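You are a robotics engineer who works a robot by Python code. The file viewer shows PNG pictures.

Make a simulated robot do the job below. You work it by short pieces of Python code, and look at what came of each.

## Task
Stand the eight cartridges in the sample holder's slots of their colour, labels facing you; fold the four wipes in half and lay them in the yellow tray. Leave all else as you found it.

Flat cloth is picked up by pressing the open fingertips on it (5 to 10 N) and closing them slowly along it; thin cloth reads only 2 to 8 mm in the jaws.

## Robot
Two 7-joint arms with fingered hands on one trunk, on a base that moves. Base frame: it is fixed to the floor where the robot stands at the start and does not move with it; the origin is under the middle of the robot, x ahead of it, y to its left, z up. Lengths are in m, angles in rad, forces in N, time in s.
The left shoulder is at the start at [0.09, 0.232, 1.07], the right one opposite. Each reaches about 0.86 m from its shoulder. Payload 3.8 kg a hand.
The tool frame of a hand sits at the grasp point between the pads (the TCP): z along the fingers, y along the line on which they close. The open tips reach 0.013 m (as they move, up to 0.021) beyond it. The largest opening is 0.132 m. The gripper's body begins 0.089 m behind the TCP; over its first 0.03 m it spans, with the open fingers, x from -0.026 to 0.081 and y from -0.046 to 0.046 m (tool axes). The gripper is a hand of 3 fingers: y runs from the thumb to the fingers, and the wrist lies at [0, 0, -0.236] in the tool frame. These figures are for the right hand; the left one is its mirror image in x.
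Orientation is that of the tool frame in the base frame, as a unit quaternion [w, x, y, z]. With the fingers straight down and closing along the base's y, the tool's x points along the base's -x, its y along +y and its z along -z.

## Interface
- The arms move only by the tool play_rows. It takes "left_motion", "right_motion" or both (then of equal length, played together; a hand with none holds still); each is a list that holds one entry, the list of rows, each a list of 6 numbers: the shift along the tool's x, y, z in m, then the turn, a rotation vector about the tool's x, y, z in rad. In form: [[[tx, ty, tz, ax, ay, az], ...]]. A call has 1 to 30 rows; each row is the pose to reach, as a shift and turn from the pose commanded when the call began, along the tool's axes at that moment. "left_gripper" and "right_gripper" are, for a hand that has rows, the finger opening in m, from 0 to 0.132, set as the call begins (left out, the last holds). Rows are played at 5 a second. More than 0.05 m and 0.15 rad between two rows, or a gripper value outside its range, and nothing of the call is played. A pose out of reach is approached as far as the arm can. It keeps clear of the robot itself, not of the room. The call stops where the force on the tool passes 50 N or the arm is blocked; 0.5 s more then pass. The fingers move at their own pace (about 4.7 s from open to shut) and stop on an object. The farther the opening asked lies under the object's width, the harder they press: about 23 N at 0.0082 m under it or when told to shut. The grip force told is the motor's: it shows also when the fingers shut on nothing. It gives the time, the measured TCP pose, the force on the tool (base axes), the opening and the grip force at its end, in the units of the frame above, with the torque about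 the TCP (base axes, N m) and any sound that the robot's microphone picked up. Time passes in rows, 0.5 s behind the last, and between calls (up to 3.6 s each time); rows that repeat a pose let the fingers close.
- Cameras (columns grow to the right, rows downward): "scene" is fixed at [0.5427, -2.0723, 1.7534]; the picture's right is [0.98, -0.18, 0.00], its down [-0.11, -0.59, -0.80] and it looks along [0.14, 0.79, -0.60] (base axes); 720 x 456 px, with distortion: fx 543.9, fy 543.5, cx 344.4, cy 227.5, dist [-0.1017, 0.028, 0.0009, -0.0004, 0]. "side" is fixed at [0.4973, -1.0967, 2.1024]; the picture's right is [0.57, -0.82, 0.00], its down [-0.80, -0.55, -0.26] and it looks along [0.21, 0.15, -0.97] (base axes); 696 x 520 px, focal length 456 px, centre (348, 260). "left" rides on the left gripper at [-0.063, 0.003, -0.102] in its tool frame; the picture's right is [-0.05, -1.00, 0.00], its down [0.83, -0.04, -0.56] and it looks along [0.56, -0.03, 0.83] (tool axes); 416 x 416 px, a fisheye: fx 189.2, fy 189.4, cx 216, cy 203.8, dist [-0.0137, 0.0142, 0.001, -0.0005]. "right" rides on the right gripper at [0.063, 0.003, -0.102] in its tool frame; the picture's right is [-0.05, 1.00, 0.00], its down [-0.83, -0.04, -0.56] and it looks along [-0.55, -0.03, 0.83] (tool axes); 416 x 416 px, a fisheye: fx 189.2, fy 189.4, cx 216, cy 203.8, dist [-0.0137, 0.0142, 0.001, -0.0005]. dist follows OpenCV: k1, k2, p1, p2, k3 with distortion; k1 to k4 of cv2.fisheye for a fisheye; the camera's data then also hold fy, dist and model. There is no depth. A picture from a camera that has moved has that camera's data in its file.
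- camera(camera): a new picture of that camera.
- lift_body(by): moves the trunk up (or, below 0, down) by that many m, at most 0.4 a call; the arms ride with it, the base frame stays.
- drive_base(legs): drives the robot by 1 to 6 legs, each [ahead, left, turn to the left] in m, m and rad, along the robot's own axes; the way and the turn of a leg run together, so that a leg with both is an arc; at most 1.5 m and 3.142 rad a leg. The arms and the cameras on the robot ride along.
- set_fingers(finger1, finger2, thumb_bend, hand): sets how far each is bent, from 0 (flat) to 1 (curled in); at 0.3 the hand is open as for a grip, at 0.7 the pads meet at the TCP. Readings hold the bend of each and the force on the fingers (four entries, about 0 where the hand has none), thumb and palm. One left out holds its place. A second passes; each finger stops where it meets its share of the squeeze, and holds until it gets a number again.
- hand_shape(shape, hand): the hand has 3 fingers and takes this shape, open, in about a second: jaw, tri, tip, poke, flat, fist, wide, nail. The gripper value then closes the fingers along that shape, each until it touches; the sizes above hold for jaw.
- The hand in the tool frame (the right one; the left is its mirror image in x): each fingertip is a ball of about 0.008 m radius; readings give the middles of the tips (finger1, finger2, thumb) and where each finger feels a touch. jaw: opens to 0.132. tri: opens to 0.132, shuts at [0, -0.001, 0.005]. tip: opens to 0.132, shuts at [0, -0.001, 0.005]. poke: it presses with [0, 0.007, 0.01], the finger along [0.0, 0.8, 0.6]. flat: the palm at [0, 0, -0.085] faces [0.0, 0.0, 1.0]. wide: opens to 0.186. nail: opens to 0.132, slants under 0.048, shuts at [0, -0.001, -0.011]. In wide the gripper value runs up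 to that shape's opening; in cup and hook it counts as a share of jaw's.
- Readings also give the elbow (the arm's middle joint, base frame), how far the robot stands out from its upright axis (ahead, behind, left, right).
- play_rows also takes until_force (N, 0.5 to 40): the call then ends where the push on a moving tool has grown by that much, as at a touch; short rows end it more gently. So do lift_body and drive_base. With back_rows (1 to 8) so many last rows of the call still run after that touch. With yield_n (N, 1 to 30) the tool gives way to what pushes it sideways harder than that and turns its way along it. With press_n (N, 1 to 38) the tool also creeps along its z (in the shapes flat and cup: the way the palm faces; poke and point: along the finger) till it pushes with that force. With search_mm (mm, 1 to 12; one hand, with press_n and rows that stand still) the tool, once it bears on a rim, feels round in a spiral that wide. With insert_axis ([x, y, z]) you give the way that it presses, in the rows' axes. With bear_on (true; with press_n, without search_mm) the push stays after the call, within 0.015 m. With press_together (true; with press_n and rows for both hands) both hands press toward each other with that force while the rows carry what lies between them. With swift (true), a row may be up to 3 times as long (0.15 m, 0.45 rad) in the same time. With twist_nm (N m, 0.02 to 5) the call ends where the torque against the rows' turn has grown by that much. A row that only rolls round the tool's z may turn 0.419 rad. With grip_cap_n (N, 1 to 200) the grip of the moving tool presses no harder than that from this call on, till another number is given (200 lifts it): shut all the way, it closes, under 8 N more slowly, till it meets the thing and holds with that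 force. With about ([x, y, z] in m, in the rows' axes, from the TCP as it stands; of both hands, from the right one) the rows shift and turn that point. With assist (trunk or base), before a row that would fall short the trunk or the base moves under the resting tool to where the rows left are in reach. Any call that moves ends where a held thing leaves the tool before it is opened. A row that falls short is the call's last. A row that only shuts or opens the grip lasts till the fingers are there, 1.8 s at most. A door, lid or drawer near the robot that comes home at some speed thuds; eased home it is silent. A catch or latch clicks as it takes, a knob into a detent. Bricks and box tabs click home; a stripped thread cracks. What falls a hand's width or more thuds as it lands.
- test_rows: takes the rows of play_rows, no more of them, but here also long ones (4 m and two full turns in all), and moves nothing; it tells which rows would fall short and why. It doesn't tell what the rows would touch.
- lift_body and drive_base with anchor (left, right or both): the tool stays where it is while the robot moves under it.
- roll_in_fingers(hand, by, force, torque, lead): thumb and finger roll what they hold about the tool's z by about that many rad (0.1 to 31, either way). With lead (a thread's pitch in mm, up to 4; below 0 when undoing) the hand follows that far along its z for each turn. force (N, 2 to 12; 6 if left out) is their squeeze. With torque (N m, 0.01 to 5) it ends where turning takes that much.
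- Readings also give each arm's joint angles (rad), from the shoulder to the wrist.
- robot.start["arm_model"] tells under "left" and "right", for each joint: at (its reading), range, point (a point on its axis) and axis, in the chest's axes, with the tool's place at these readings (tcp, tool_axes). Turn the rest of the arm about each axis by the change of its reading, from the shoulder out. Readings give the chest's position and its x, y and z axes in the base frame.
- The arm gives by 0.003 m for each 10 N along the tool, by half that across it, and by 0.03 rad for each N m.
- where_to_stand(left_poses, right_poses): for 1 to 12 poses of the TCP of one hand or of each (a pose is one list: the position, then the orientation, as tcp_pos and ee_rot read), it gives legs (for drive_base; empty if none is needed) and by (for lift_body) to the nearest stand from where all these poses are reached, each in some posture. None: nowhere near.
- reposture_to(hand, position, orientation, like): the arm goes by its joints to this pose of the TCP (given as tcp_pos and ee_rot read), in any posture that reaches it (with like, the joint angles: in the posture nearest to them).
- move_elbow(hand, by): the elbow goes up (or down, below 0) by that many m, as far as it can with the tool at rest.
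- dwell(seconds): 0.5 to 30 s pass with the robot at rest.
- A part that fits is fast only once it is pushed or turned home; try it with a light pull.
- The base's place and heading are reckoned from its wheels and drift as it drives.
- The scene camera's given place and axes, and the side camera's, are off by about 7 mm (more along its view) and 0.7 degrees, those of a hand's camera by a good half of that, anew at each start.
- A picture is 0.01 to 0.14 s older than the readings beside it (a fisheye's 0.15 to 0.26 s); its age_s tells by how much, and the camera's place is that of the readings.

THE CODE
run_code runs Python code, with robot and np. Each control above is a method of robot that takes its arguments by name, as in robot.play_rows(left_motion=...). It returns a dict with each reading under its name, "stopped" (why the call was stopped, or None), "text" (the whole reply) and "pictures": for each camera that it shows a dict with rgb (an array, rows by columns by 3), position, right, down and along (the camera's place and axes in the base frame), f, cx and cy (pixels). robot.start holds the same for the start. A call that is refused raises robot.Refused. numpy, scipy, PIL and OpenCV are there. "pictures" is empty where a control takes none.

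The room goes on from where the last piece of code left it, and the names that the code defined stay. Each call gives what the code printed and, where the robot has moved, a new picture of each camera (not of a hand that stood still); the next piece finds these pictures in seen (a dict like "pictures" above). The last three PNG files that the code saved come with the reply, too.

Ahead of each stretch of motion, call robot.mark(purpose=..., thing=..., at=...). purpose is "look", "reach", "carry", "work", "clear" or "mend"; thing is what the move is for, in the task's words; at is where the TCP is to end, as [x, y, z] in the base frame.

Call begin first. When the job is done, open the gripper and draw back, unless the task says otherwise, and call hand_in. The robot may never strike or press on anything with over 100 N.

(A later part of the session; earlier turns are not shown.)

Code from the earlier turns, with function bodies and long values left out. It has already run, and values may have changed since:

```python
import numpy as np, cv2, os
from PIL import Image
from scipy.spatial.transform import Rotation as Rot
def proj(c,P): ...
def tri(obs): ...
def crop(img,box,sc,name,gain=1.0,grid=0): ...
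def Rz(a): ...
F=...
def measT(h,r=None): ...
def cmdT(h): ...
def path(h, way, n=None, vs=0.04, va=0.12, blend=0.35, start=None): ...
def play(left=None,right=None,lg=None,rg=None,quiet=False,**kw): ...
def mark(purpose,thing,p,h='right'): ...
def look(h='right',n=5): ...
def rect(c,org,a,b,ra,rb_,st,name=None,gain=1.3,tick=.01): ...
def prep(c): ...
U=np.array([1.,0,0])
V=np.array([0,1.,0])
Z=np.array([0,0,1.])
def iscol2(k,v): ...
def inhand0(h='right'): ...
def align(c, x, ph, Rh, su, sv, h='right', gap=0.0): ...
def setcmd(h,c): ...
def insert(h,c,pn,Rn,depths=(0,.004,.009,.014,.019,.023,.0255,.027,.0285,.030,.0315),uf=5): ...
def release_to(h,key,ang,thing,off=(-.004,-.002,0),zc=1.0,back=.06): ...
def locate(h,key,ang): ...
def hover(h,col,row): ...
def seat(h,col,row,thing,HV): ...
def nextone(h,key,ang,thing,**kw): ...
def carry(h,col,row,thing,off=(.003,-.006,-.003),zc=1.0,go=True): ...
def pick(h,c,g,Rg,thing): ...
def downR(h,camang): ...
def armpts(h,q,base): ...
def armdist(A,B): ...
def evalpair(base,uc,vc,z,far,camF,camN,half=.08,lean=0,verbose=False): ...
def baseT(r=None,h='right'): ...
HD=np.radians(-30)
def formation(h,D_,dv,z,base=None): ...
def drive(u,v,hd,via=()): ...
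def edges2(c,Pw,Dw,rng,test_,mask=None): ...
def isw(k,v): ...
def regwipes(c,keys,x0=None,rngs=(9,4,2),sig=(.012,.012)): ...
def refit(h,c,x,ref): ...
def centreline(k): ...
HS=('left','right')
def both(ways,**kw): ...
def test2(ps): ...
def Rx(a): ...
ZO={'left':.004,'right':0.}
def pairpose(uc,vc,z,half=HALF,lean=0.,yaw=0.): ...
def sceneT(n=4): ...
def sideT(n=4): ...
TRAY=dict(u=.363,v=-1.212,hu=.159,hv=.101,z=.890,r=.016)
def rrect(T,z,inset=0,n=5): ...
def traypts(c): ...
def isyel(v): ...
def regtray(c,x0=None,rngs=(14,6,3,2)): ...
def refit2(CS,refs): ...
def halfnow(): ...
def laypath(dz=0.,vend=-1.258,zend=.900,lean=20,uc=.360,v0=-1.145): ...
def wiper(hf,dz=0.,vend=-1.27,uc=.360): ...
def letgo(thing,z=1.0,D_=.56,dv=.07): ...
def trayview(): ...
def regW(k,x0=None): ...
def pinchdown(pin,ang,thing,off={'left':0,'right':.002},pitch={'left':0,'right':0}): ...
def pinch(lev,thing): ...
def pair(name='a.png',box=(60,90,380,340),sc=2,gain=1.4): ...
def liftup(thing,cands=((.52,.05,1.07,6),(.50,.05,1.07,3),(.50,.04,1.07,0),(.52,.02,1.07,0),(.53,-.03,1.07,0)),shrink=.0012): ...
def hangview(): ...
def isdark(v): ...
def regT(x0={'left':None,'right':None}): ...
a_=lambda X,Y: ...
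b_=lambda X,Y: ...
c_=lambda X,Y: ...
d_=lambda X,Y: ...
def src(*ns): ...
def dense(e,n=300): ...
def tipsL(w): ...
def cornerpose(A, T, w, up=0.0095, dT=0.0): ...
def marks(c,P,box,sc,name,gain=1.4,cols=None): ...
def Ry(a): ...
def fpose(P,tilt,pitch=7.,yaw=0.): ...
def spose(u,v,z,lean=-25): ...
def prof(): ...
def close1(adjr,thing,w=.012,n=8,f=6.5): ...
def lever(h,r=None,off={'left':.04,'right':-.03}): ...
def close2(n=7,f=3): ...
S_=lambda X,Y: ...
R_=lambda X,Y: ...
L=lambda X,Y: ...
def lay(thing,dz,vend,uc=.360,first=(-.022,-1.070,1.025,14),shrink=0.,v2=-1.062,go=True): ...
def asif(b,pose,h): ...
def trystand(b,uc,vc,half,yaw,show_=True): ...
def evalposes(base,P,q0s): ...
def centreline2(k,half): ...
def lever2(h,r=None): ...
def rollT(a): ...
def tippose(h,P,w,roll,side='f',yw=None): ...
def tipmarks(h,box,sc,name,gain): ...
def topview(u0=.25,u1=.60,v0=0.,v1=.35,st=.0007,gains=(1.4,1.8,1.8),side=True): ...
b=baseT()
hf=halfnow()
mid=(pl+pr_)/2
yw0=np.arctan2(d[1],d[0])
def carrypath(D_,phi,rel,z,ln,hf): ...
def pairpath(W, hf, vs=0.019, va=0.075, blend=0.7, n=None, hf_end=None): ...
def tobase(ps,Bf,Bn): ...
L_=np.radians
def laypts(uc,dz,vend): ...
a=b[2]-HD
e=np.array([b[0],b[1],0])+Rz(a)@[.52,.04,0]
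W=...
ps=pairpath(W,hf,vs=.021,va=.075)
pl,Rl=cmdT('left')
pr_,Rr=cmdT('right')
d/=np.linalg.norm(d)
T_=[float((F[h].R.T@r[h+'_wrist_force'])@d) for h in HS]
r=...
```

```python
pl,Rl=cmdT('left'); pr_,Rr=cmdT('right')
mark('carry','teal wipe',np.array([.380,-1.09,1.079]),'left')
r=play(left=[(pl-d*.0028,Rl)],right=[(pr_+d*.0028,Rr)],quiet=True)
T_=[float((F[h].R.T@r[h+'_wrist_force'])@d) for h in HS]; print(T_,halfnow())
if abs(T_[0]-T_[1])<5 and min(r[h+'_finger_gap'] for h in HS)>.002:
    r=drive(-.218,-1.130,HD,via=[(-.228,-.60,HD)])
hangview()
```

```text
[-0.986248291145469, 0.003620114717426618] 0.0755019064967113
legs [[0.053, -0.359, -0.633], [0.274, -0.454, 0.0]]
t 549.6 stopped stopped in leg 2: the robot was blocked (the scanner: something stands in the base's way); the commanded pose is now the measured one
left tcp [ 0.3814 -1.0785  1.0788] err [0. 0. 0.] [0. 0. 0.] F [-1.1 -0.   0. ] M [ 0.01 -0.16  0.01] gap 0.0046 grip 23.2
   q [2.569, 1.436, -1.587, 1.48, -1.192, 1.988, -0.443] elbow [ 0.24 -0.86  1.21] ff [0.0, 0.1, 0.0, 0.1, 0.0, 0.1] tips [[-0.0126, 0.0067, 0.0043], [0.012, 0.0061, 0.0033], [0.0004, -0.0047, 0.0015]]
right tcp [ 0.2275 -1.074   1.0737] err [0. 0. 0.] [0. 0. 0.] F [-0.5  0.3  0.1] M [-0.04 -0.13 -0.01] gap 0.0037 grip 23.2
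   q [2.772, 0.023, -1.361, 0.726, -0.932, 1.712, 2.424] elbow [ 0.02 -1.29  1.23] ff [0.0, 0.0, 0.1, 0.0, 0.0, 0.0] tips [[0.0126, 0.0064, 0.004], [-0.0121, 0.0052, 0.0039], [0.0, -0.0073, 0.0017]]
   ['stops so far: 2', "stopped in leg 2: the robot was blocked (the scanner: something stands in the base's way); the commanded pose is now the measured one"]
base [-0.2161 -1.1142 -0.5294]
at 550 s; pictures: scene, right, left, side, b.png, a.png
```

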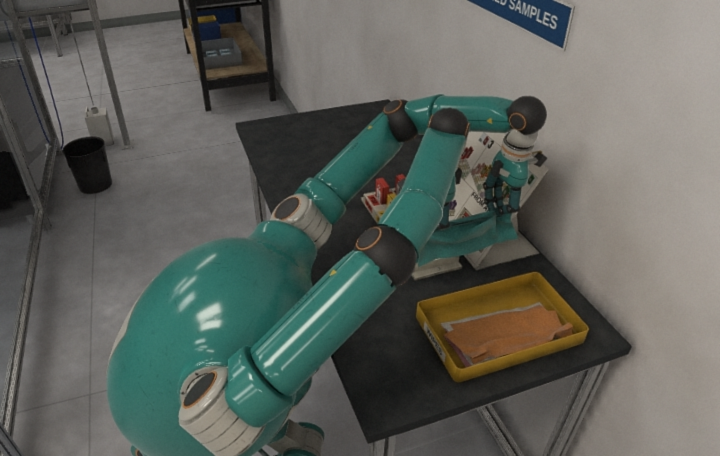

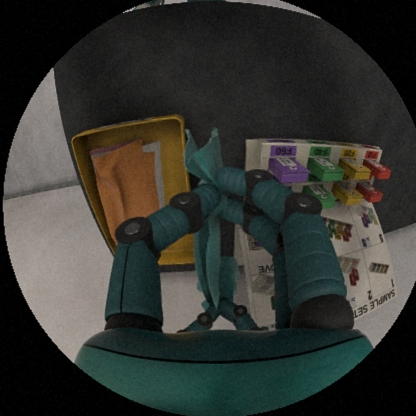

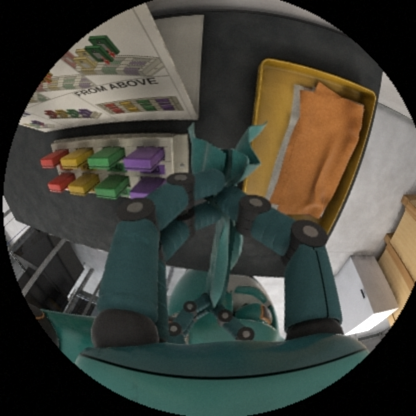

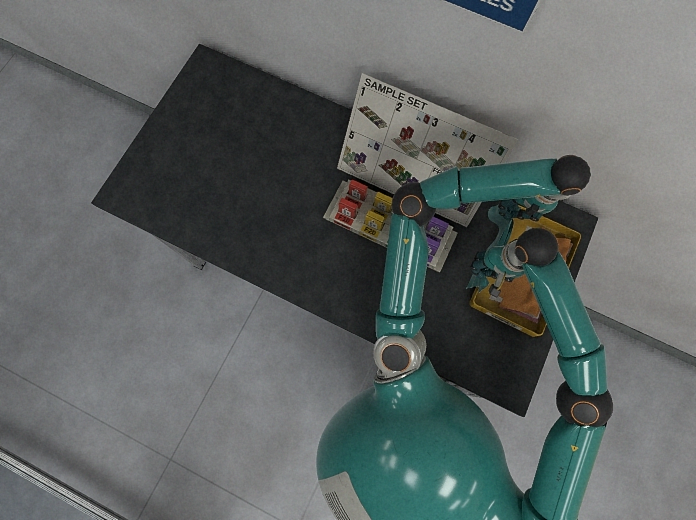

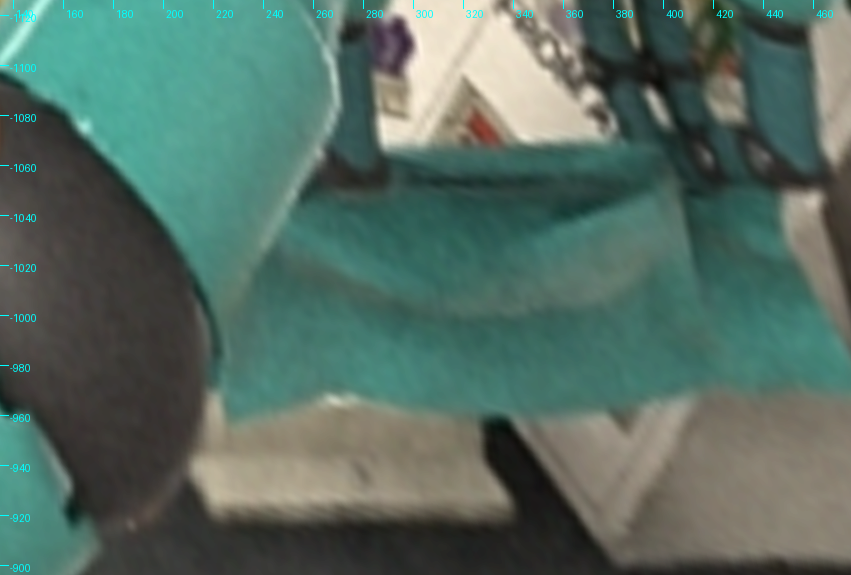

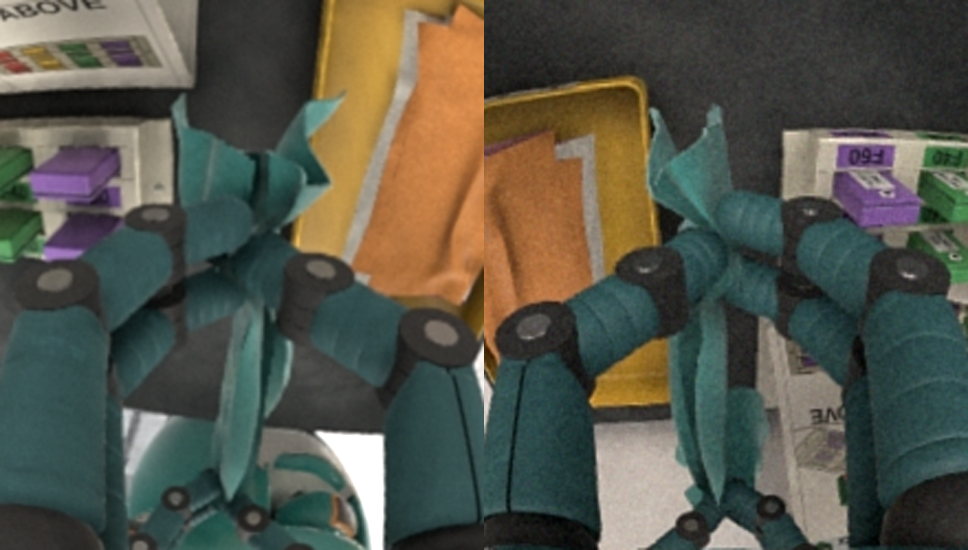

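```python
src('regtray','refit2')
regT()
```

```text
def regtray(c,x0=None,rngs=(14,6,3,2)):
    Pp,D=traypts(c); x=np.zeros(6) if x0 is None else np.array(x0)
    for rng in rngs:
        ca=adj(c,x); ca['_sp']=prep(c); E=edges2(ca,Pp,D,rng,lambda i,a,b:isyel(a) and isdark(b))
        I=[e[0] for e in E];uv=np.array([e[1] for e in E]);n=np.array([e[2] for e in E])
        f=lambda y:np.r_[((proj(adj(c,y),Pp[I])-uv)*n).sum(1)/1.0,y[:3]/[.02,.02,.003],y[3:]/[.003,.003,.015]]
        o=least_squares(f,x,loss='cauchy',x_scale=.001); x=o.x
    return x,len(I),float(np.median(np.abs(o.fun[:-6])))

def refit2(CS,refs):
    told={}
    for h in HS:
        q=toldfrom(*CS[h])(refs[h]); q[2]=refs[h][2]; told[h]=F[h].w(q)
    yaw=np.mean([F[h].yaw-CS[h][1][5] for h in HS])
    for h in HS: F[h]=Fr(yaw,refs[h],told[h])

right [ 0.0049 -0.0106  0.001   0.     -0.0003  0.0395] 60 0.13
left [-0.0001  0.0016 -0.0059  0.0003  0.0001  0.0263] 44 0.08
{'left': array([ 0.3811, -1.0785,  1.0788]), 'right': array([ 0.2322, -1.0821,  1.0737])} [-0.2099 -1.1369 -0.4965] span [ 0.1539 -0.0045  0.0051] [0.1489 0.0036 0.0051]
at 550 s; pictures: b.png, a.png
```

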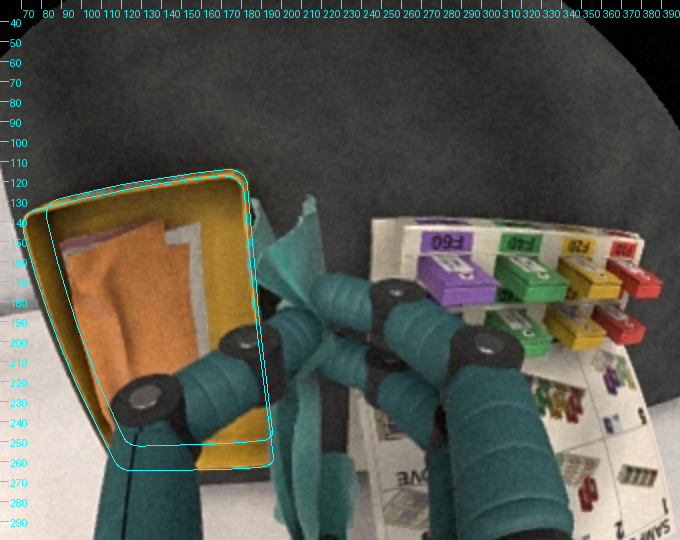

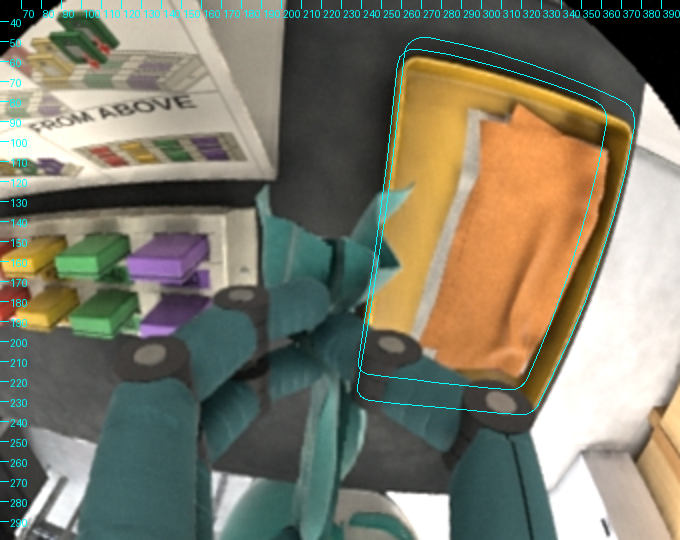

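```python
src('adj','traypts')
cl=look('left',3); cr=look('right',5)
for h,c in(('left',cl),('right',cr)):
    for du in(-.01,0,.01,.02,.03):
        x,n,e_=regtray(c,np.r_[du,0,-.005 if h=='left' else 0,0,0,0],rngs=(9,5,3,2)); print(h,du,x.round(4),n,round(e_,2))
```

```text
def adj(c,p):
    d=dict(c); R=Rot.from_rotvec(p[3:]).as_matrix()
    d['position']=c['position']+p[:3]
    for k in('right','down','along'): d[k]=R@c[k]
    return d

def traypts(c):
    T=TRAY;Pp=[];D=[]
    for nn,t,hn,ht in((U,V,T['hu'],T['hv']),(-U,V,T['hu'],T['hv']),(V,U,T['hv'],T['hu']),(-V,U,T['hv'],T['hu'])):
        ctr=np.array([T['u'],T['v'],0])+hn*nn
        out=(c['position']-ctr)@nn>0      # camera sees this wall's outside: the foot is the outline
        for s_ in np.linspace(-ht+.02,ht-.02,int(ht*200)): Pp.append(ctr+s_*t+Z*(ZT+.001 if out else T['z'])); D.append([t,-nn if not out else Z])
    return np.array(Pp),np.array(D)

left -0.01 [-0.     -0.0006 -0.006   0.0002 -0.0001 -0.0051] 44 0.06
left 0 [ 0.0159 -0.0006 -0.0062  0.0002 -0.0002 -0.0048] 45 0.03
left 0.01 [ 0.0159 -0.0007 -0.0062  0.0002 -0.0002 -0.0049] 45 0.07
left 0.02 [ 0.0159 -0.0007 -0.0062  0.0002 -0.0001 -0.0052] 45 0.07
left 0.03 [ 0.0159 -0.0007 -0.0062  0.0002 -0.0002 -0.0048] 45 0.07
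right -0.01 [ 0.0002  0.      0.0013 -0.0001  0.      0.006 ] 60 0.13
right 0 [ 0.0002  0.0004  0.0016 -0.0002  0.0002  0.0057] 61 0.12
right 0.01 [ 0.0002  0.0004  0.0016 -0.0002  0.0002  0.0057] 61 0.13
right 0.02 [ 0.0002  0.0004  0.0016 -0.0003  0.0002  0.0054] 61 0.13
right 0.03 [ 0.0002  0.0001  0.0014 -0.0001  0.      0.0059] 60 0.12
at 550 s; pictures: none, as the robot has not moved
```

```python
regT({'left':np.r_[.016,0,-.006,0,0,0],'right':np.zeros(6)})
cl=look('left',4); cr=look('right',8); s=sideT(4); c=sceneT(4)
ims=[]
for cc,g in((cl,1.3),(cr,1.9)):
    rect(cc,[0,0,.859],-V,-U,(1.09,1.34),(-.54,-.18),.0005,'t.png',g,.02); ims.append(np.array(Image.open('t.png')))
os.remove('t.png'); os.remove('b.png'); Image.fromarray(np.concatenate(ims,1)).save('c.png')
m=(measT('left')[0]+measT('right')[0])/2
rect(c,[0,m[1]-.015,0],U,-Z,(.15,.50),(-1.11,-.92),.0003,'b.png',1.7,.02)
```

```text
right [ 0.0002  0.0004  0.0015 -0.0002  0.0001  0.005 ] 62 0.13
left [ 0.016  -0.0006 -0.0061  0.0002 -0.0001 -0.0052] 45 0.01
{'left': array([ 0.3972, -1.0786,  1.0788]), 'right': array([ 0.2323, -1.0815,  1.0737])} [-0.2097 -1.1362 -0.4966] span [0.1489 0.0036 0.0051] [0.1649 0.0028 0.0051]
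at 550 s; pictures: a.png, c.png, b.png
```

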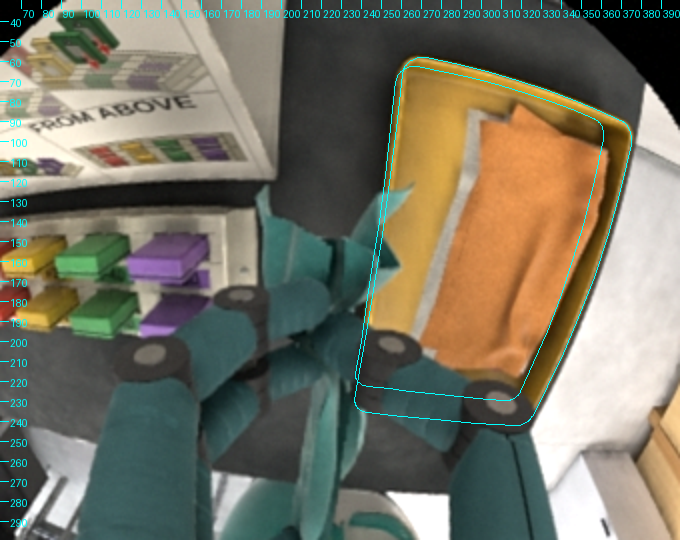

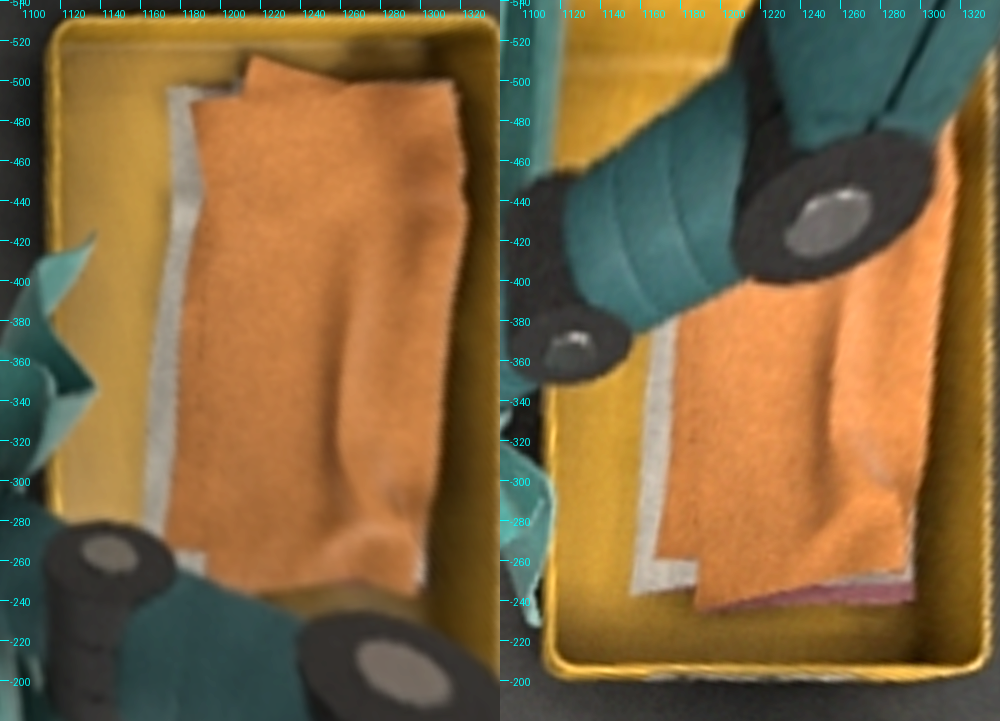

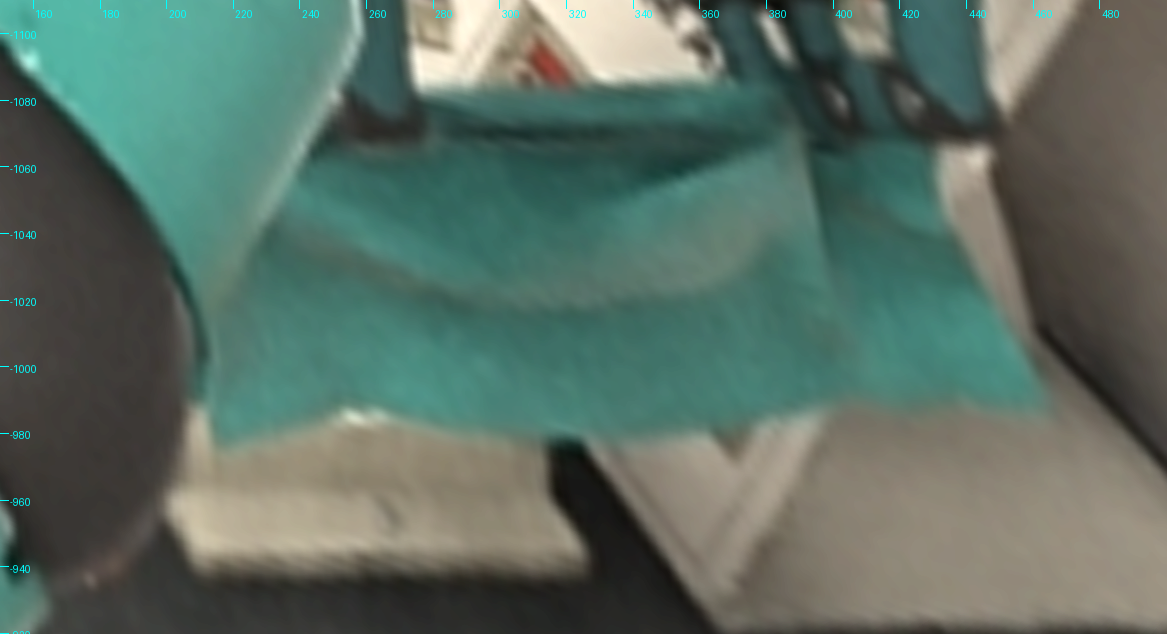

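```python
pl,Rl=cmdT('left'); pr_,Rr=cmdT('right'); mid=(pl+pr_)/2; d=pl-pr_; hf=halfnow(); yw0=np.arctan2(d[1],d[0])
print(Rot.from_matrix(Rl@downR('left',0).T).as_rotvec(),Rot.from_matrix(Rr@downR('right',180).T).as_rotvec(),yw0,hf)
uc=.365
W=[(mid[0],mid[1],mid[2]-.002,L_(6),yw0),(uc-.024,-1.066,1.022,L_(15),0),(uc-.010,-1.062,.974,L_(22),0),(uc,-1.120,.947,L_(22),0),(uc,-1.165,.922,L_(22),0),(uc,-1.200,.904,L_(22),0),(uc,-1.232,.900,L_(20),0)]
ps=pairpath(W,hf,vs=.017,va=.1,blend=.5,hf_end=hf-.001); print(len(ps['left']))
if test2(ps):
    mark('carry','teal wipe',ps['left'][-1][0],'left'); r=play(**ps)
    pair('a.png',(70,60,360,280),2.6,1.4); trayview()
```

```text
[0.1063 0.0003 0.0237] [0.1044 0.0025 0.0257] 0.017095681519723772 0.08244340651409758
20
t 554.1 stopped None
left tcp [ 0.4463 -1.2318  0.9041] err [-0.0001  0.0002  0.0001] [ 0.001 -0.003  0.005] F [-0.7 -0.1 -0.1] M [ 0.02 -0.09 -0.01] gap 0.0046 grip 23.1
   q [2.285, 0.824, -1.745, 1.009, -1.314, 1.784, -0.463] elbow [ 0.29 -1.06  1.14] ff [0.0, 0.0, 0.1, 0.0, 0.0, 0.0] tips [[-0.0117, 0.0071, 0.0032], [0.012, 0.0061, 0.0033], [0.0004, -0.0047, 0.0015]]
right tcp [ 0.2839 -1.2323  0.8998] err [ 0.0004 -0.0003 -0.0002] [-0.001 -0.001  0.003] F [-0.5  0.2 -1. ] M [ 0.02 -0.09 -0.02] gap 0.0037 grip 23.2
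   q [2.281, 0.471, -1.464, 1.272, -1.063, 1.278, 2.302] elbow [ 0.05 -1.5   1.13] ff [0.0, 0.0, 0.0, 0.0, 0.1, 0.0] tips [[0.0126, 0.0064, 0.004], [-0.0121, 0.0052, 0.0039], [0.0, -0.0073, 0.0017]]
   ["left joints allow a turn about the tool's z of: [2.443, -3.491]", "right joints allow a turn about the tool's z of: [1.396, -5.411]", 'stops so far: 2']
at 554 s; pictures: scene, right, left, side, c.png
```

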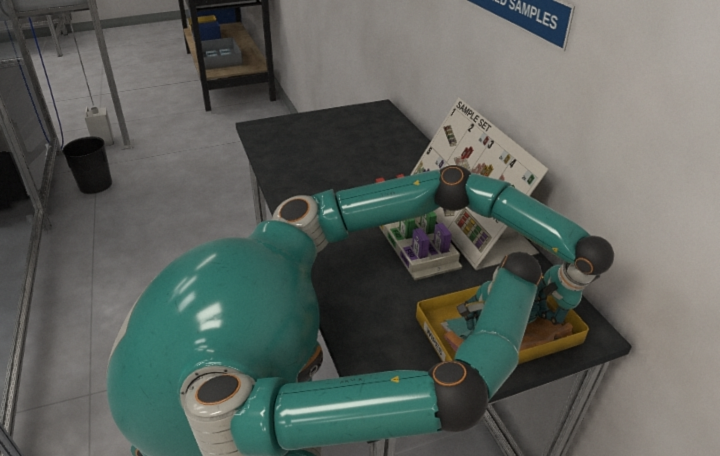

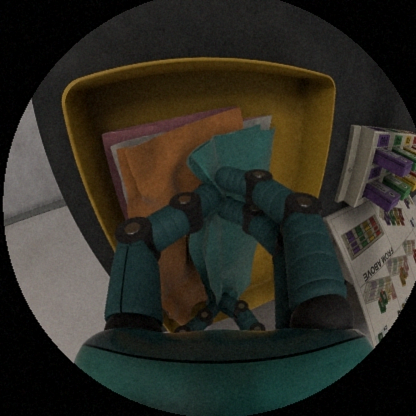

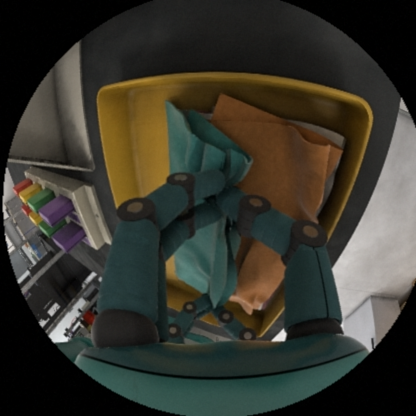

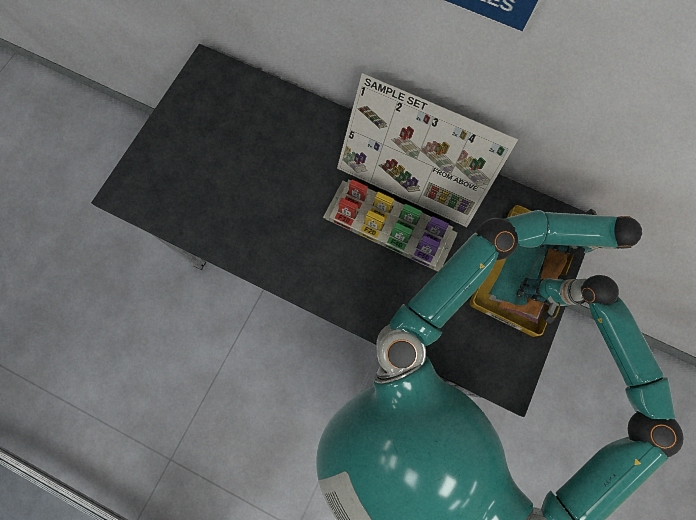

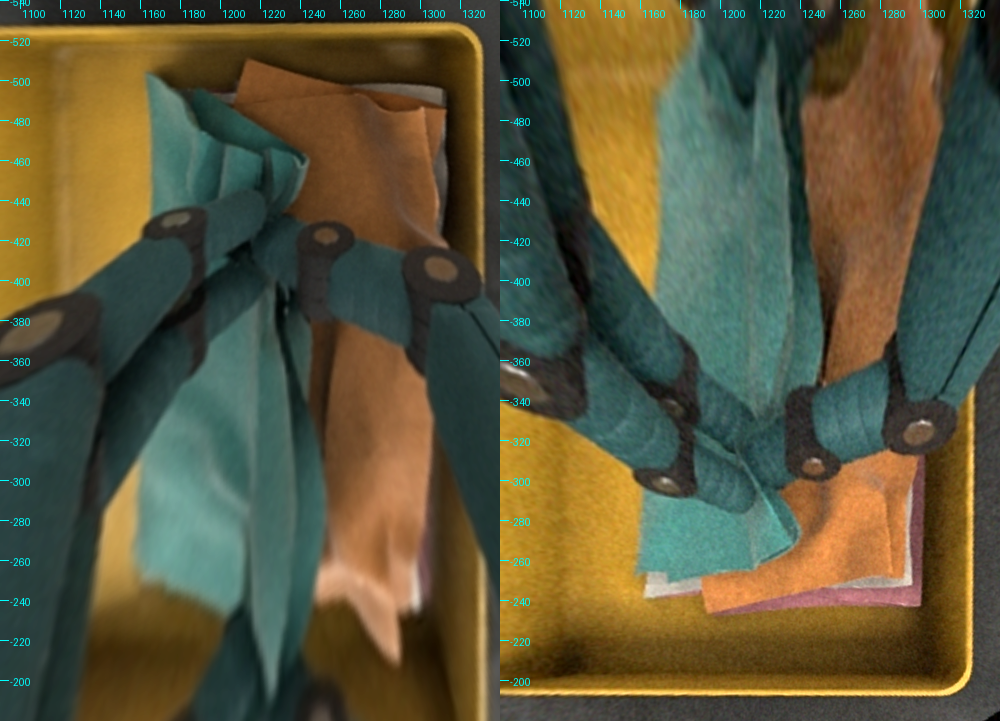

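```python
cl=look('left',6); cr=look('right',12)
crop(cl['rgb'],(140,80,290,230),6,'a.png',1.7,grid=10); crop(cr['rgb'],(160,95,310,245),6,'b.png',2.4,grid=10)
s=sideT(6); rect(s,[0,0,.865],-V,-U,(1.09,1.34),(-.54,-.18),.0005,'c.png',1.6,.02)
```

```text
at 554 s; pictures: a.png, b.png, c.png
```

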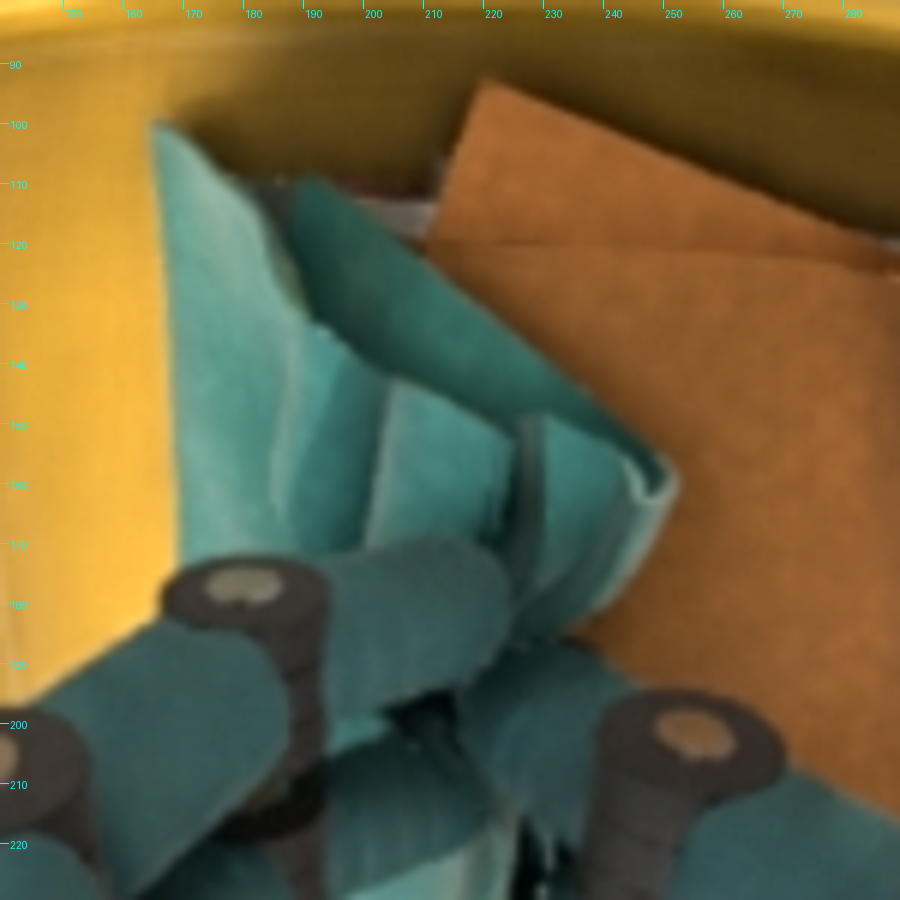

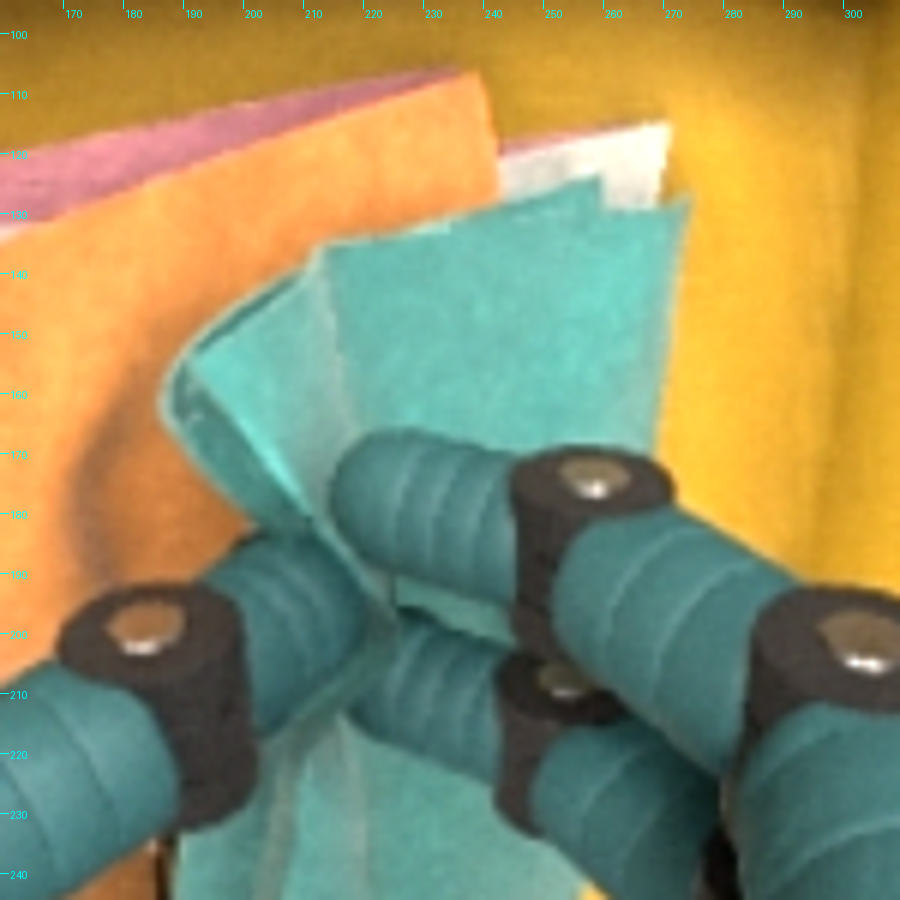

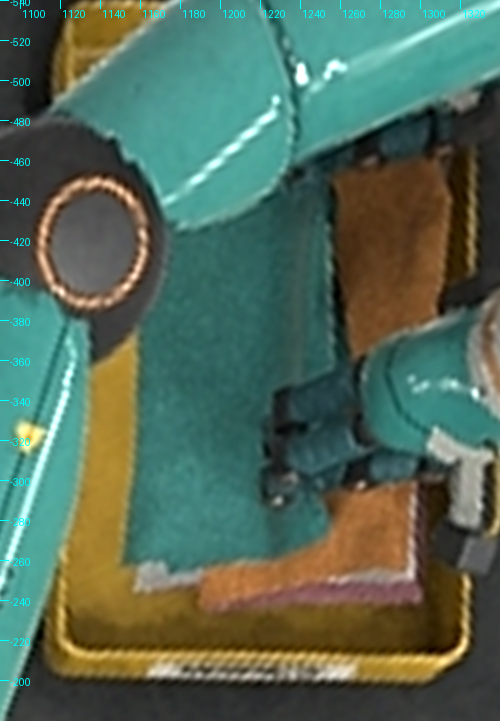

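```python
hf=halfnow()
W=[(uc,-1.232,.900,L_(20),0),(uc,-1.243,.890,L_(19),0)]
ps=pairpath(W,hf,n=3)
ps2=pairpath([W[-1],(uc,-1.258,.894,L_(16),0)],hf,n=6)
ps3=pairpath([(uc,-1.258,.894,L_(16),0),(uc,-1.259,.930,L_(12),0),(uc-.005,-1.225,.985,L_(3),0)],hf,vs=.016,hf_end=.085)
if test2({h:ps[h]+ps2[h]+ps3[h] for h in HS}):
    mark('carry','teal wipe',ps['left'][-1][0],'left'); r=play(**ps,quiet=True); print(r['stopped'],[r[h+'_wrist_force'] for h in HS])
    mark('clear','teal wipe',ps3['left'][-1][0],'left'); r=play(**{h:ps2[h]+ps3[h] for h in HS},lg=.05,rg=.05)
    trayview(); pair('a.png',(70,60,360,330),2.6,1.4)
```

```text
None [[-0.7, -0.4, 0.2], [-0.5, 0.3, -0.9]]
t 558.7 stopped None
left tcp [ 0.4452 -1.2254  0.9894] err [ 0.0002 -0.0004  0.0004] [-0.    -0.003 -0.001] F [-1.  -0.5  0.5] M [ 0.07 -0.15  0.02] gap 0.0495 grip 0.1
   q [2.395, 1.054, -1.641, 1.159, -1.21, 1.719, -0.475] elbow [ 0.29 -0.99  1.18] ff [0.0, 0.1, 0.1, 0.0, 0.0, 0.0] tips [[-0.0122, 0.0328, 0.0047], [0.0118, 0.0324, 0.0046], [-0.0001, -0.0341, 0.0031]]
right tcp [ 0.2752 -1.2246  0.9854] err [0.0002 0.0004 0.0004] [0.002 0.003 0.004] F [-0.3 -0.1 -0.4] M [ 0.01 -0.06 -0.01] gap 0.0491 grip 0.1
   q [2.538, 0.33, -1.496, 1.093, -1.056, 1.567, 2.365] elbow [ 0.05 -1.43  1.2 ] ff [0.2, 0.0, 0.0, 0.0, 0.0, 0.0] tips [[0.0123, 0.0333, 0.0048], [-0.012, 0.0335, 0.0061], [-0.0004, -0.0341, 0.0039]]
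   ["left joints allow a turn about the tool's z of: [2.443, -3.665]", "right joints allow a turn about the tool's z of: [0.698, -5.411]", 'stops so far: 2']
at 559 s; pictures: scene, right, left, side, c.png, a.png
```

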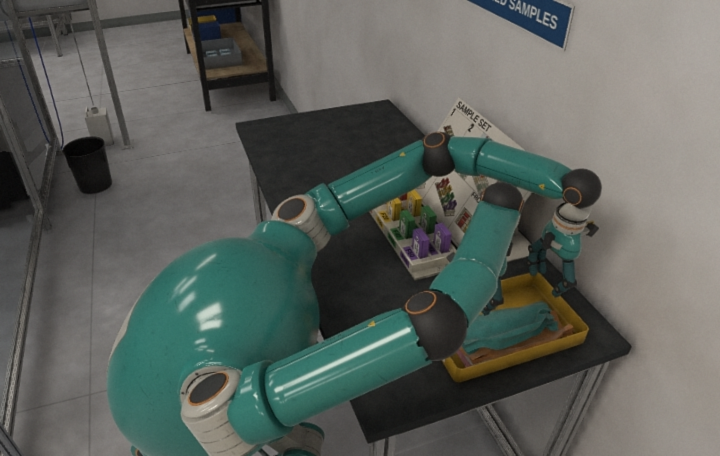

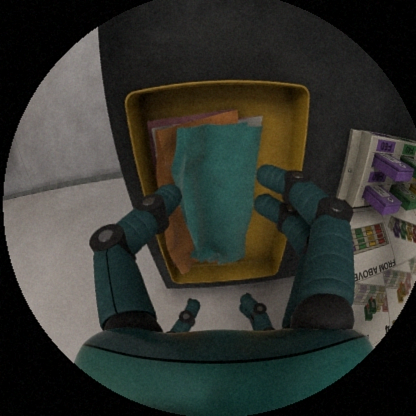

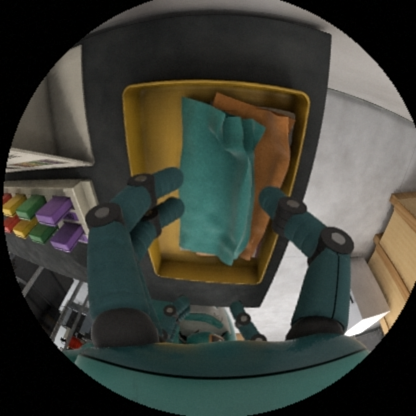

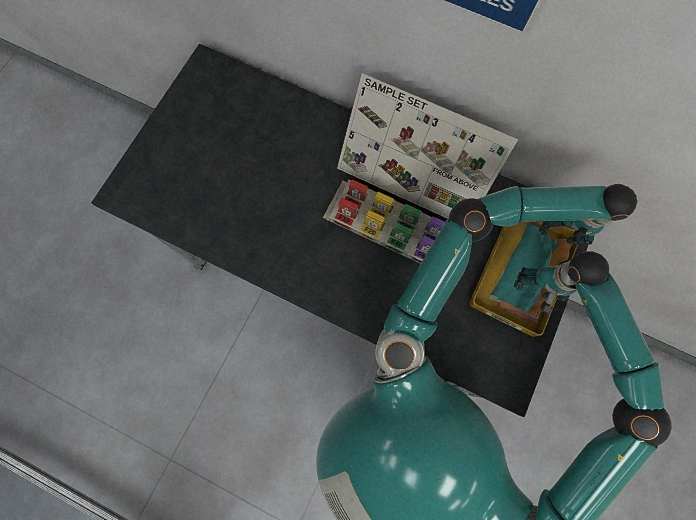

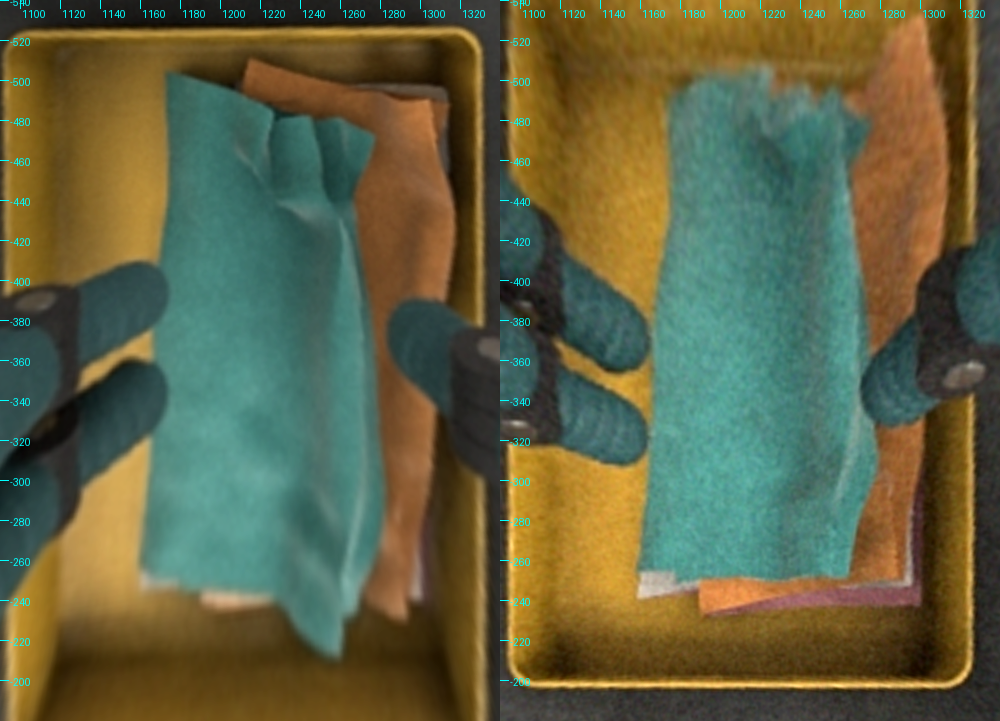

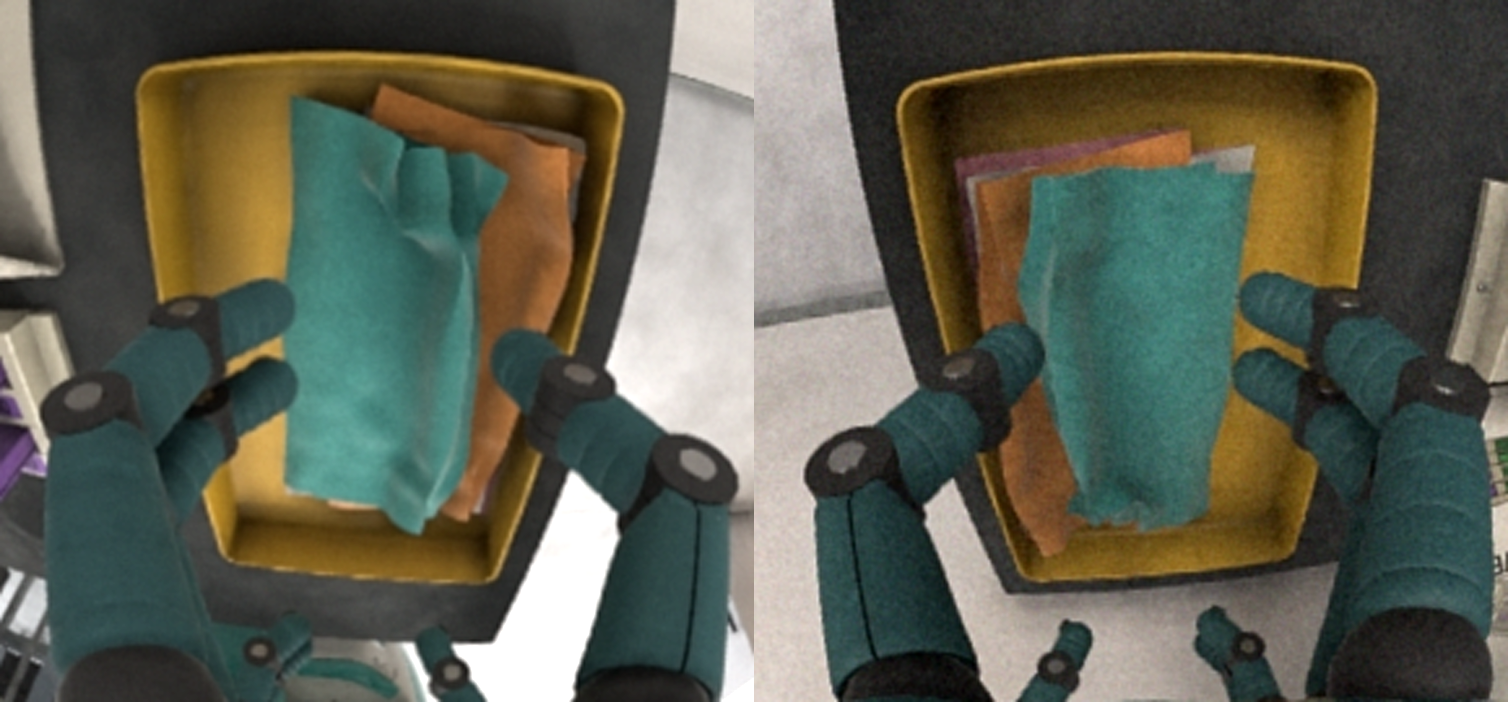

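```python
cl=look('left',8); cr=look('right',14); c=sceneT(8)
crop(cl['rgb'],(170,85,305,280),5,'a.png',1.5,grid=10); crop(cr['rgb'],(140,100,275,290),5,'b.png',2.3,grid=10); crop(c['rgb'],(440,265,600,385),7,'c.png',1.7,grid=10)
```

```text
at 559 s; pictures: a.png, b.png, c.png
```

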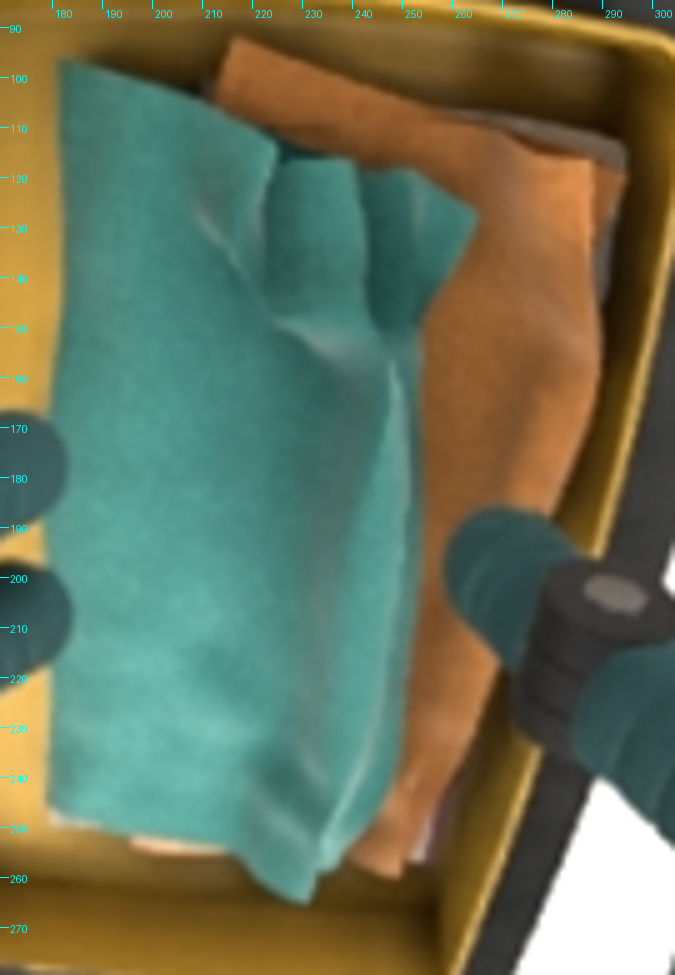

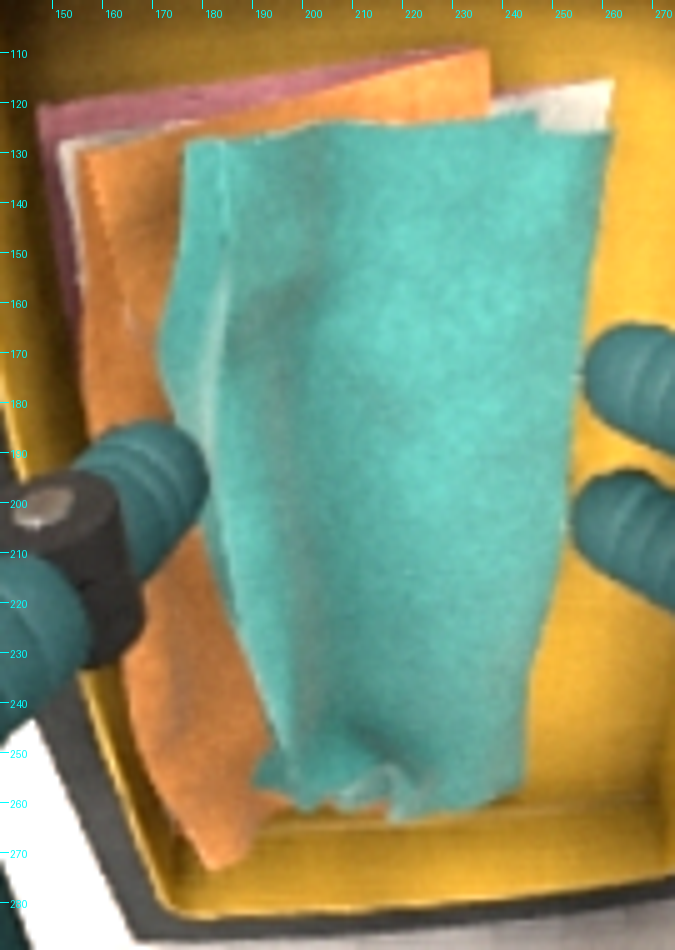

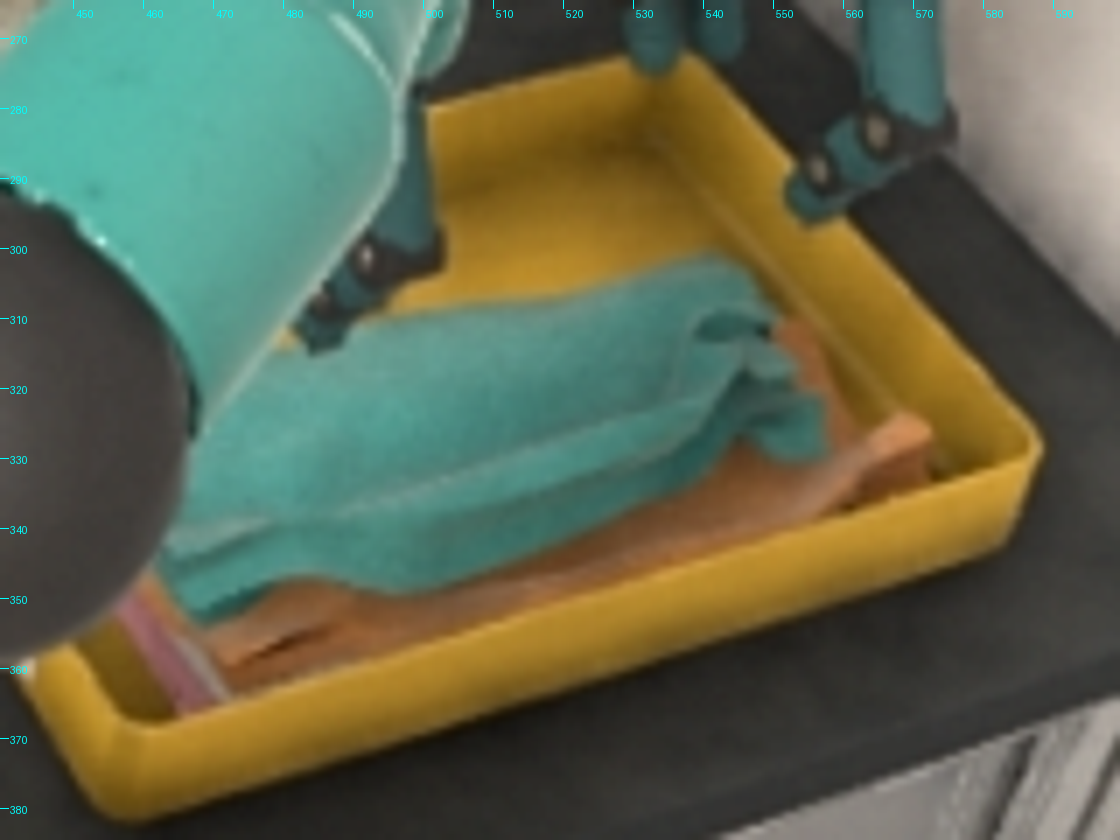

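```python
for nm,a,b_ in [('near crest',(230.5,265),(184,127.5)),('near fold',(236,258.5),(177,127.5)),('far fold',(264.5,127),(190,256.5)),('far ripple',(224,113),(219,263)),('far ripple2',(240,116.5),(208,261)),('far ripple3',(252,119),(201,261)),('ridge far end',(248,158),(199,254)),('far corner',(181.5,96.5),(244,258)),('near corner',(179.5,246),(261.5,125.5)),('orange gusset',(287.5,116.5),(183,273))]:
    P,e_=tri([(cl,np.array(a,float)),(cr,np.array(b_,float))]); print(nm,P.round(4),e_)
print(TRAY)
```

```text
near crest [ 0.2473 -1.253   0.8846] [array([-1. , -0.1]), array([-1.6,  0.2])]
near fold [ 0.2489 -1.2628  0.8701] [array([-0.9, -0.1]), array([-1.5,  0.2])]
far fold [ 0.4733 -1.2748  0.8618] [array([-0.4, -0.1]), array([-0.3,  0.1])]
far ripple [ 0.4865 -1.2239  0.8706] [array([-1.2, -0.1]), array([-0.7,  0.1])]
far ripple2 [ 0.4834 -1.2431  0.8665] [array([-0.7, -0.1]), array([-0.5,  0.1])]
far ripple3 [ 0.482  -1.2566  0.8669] [array([-1.4, -0.2]), array([-0.9,  0.2])]
ridge far end [ 0.4392 -1.2549  0.8871] [array([-1. , -0.1]), array([-0.7,  0.1])]
far corner [ 0.5042 -1.1717  0.8496] [array([ 0.3, -0. ]), array([0.2, 0. ])]
near corner [ 0.2542 -1.1594  0.8559] [array([-0.4,  0. ]), array([-0.6, -0. ])]
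orange gusset [ 0.4928 -1.2917  0.8853] [array([-2.4, -0.5]), array([-1.4,  0.4])]
{'u': 0.363, 'v': -1.213, 'hu': 0.161, 'hv': 0.1, 'z': 0.89, 'r': 0.016}
at 559 s; pictures: none, as the robot has not moved
```

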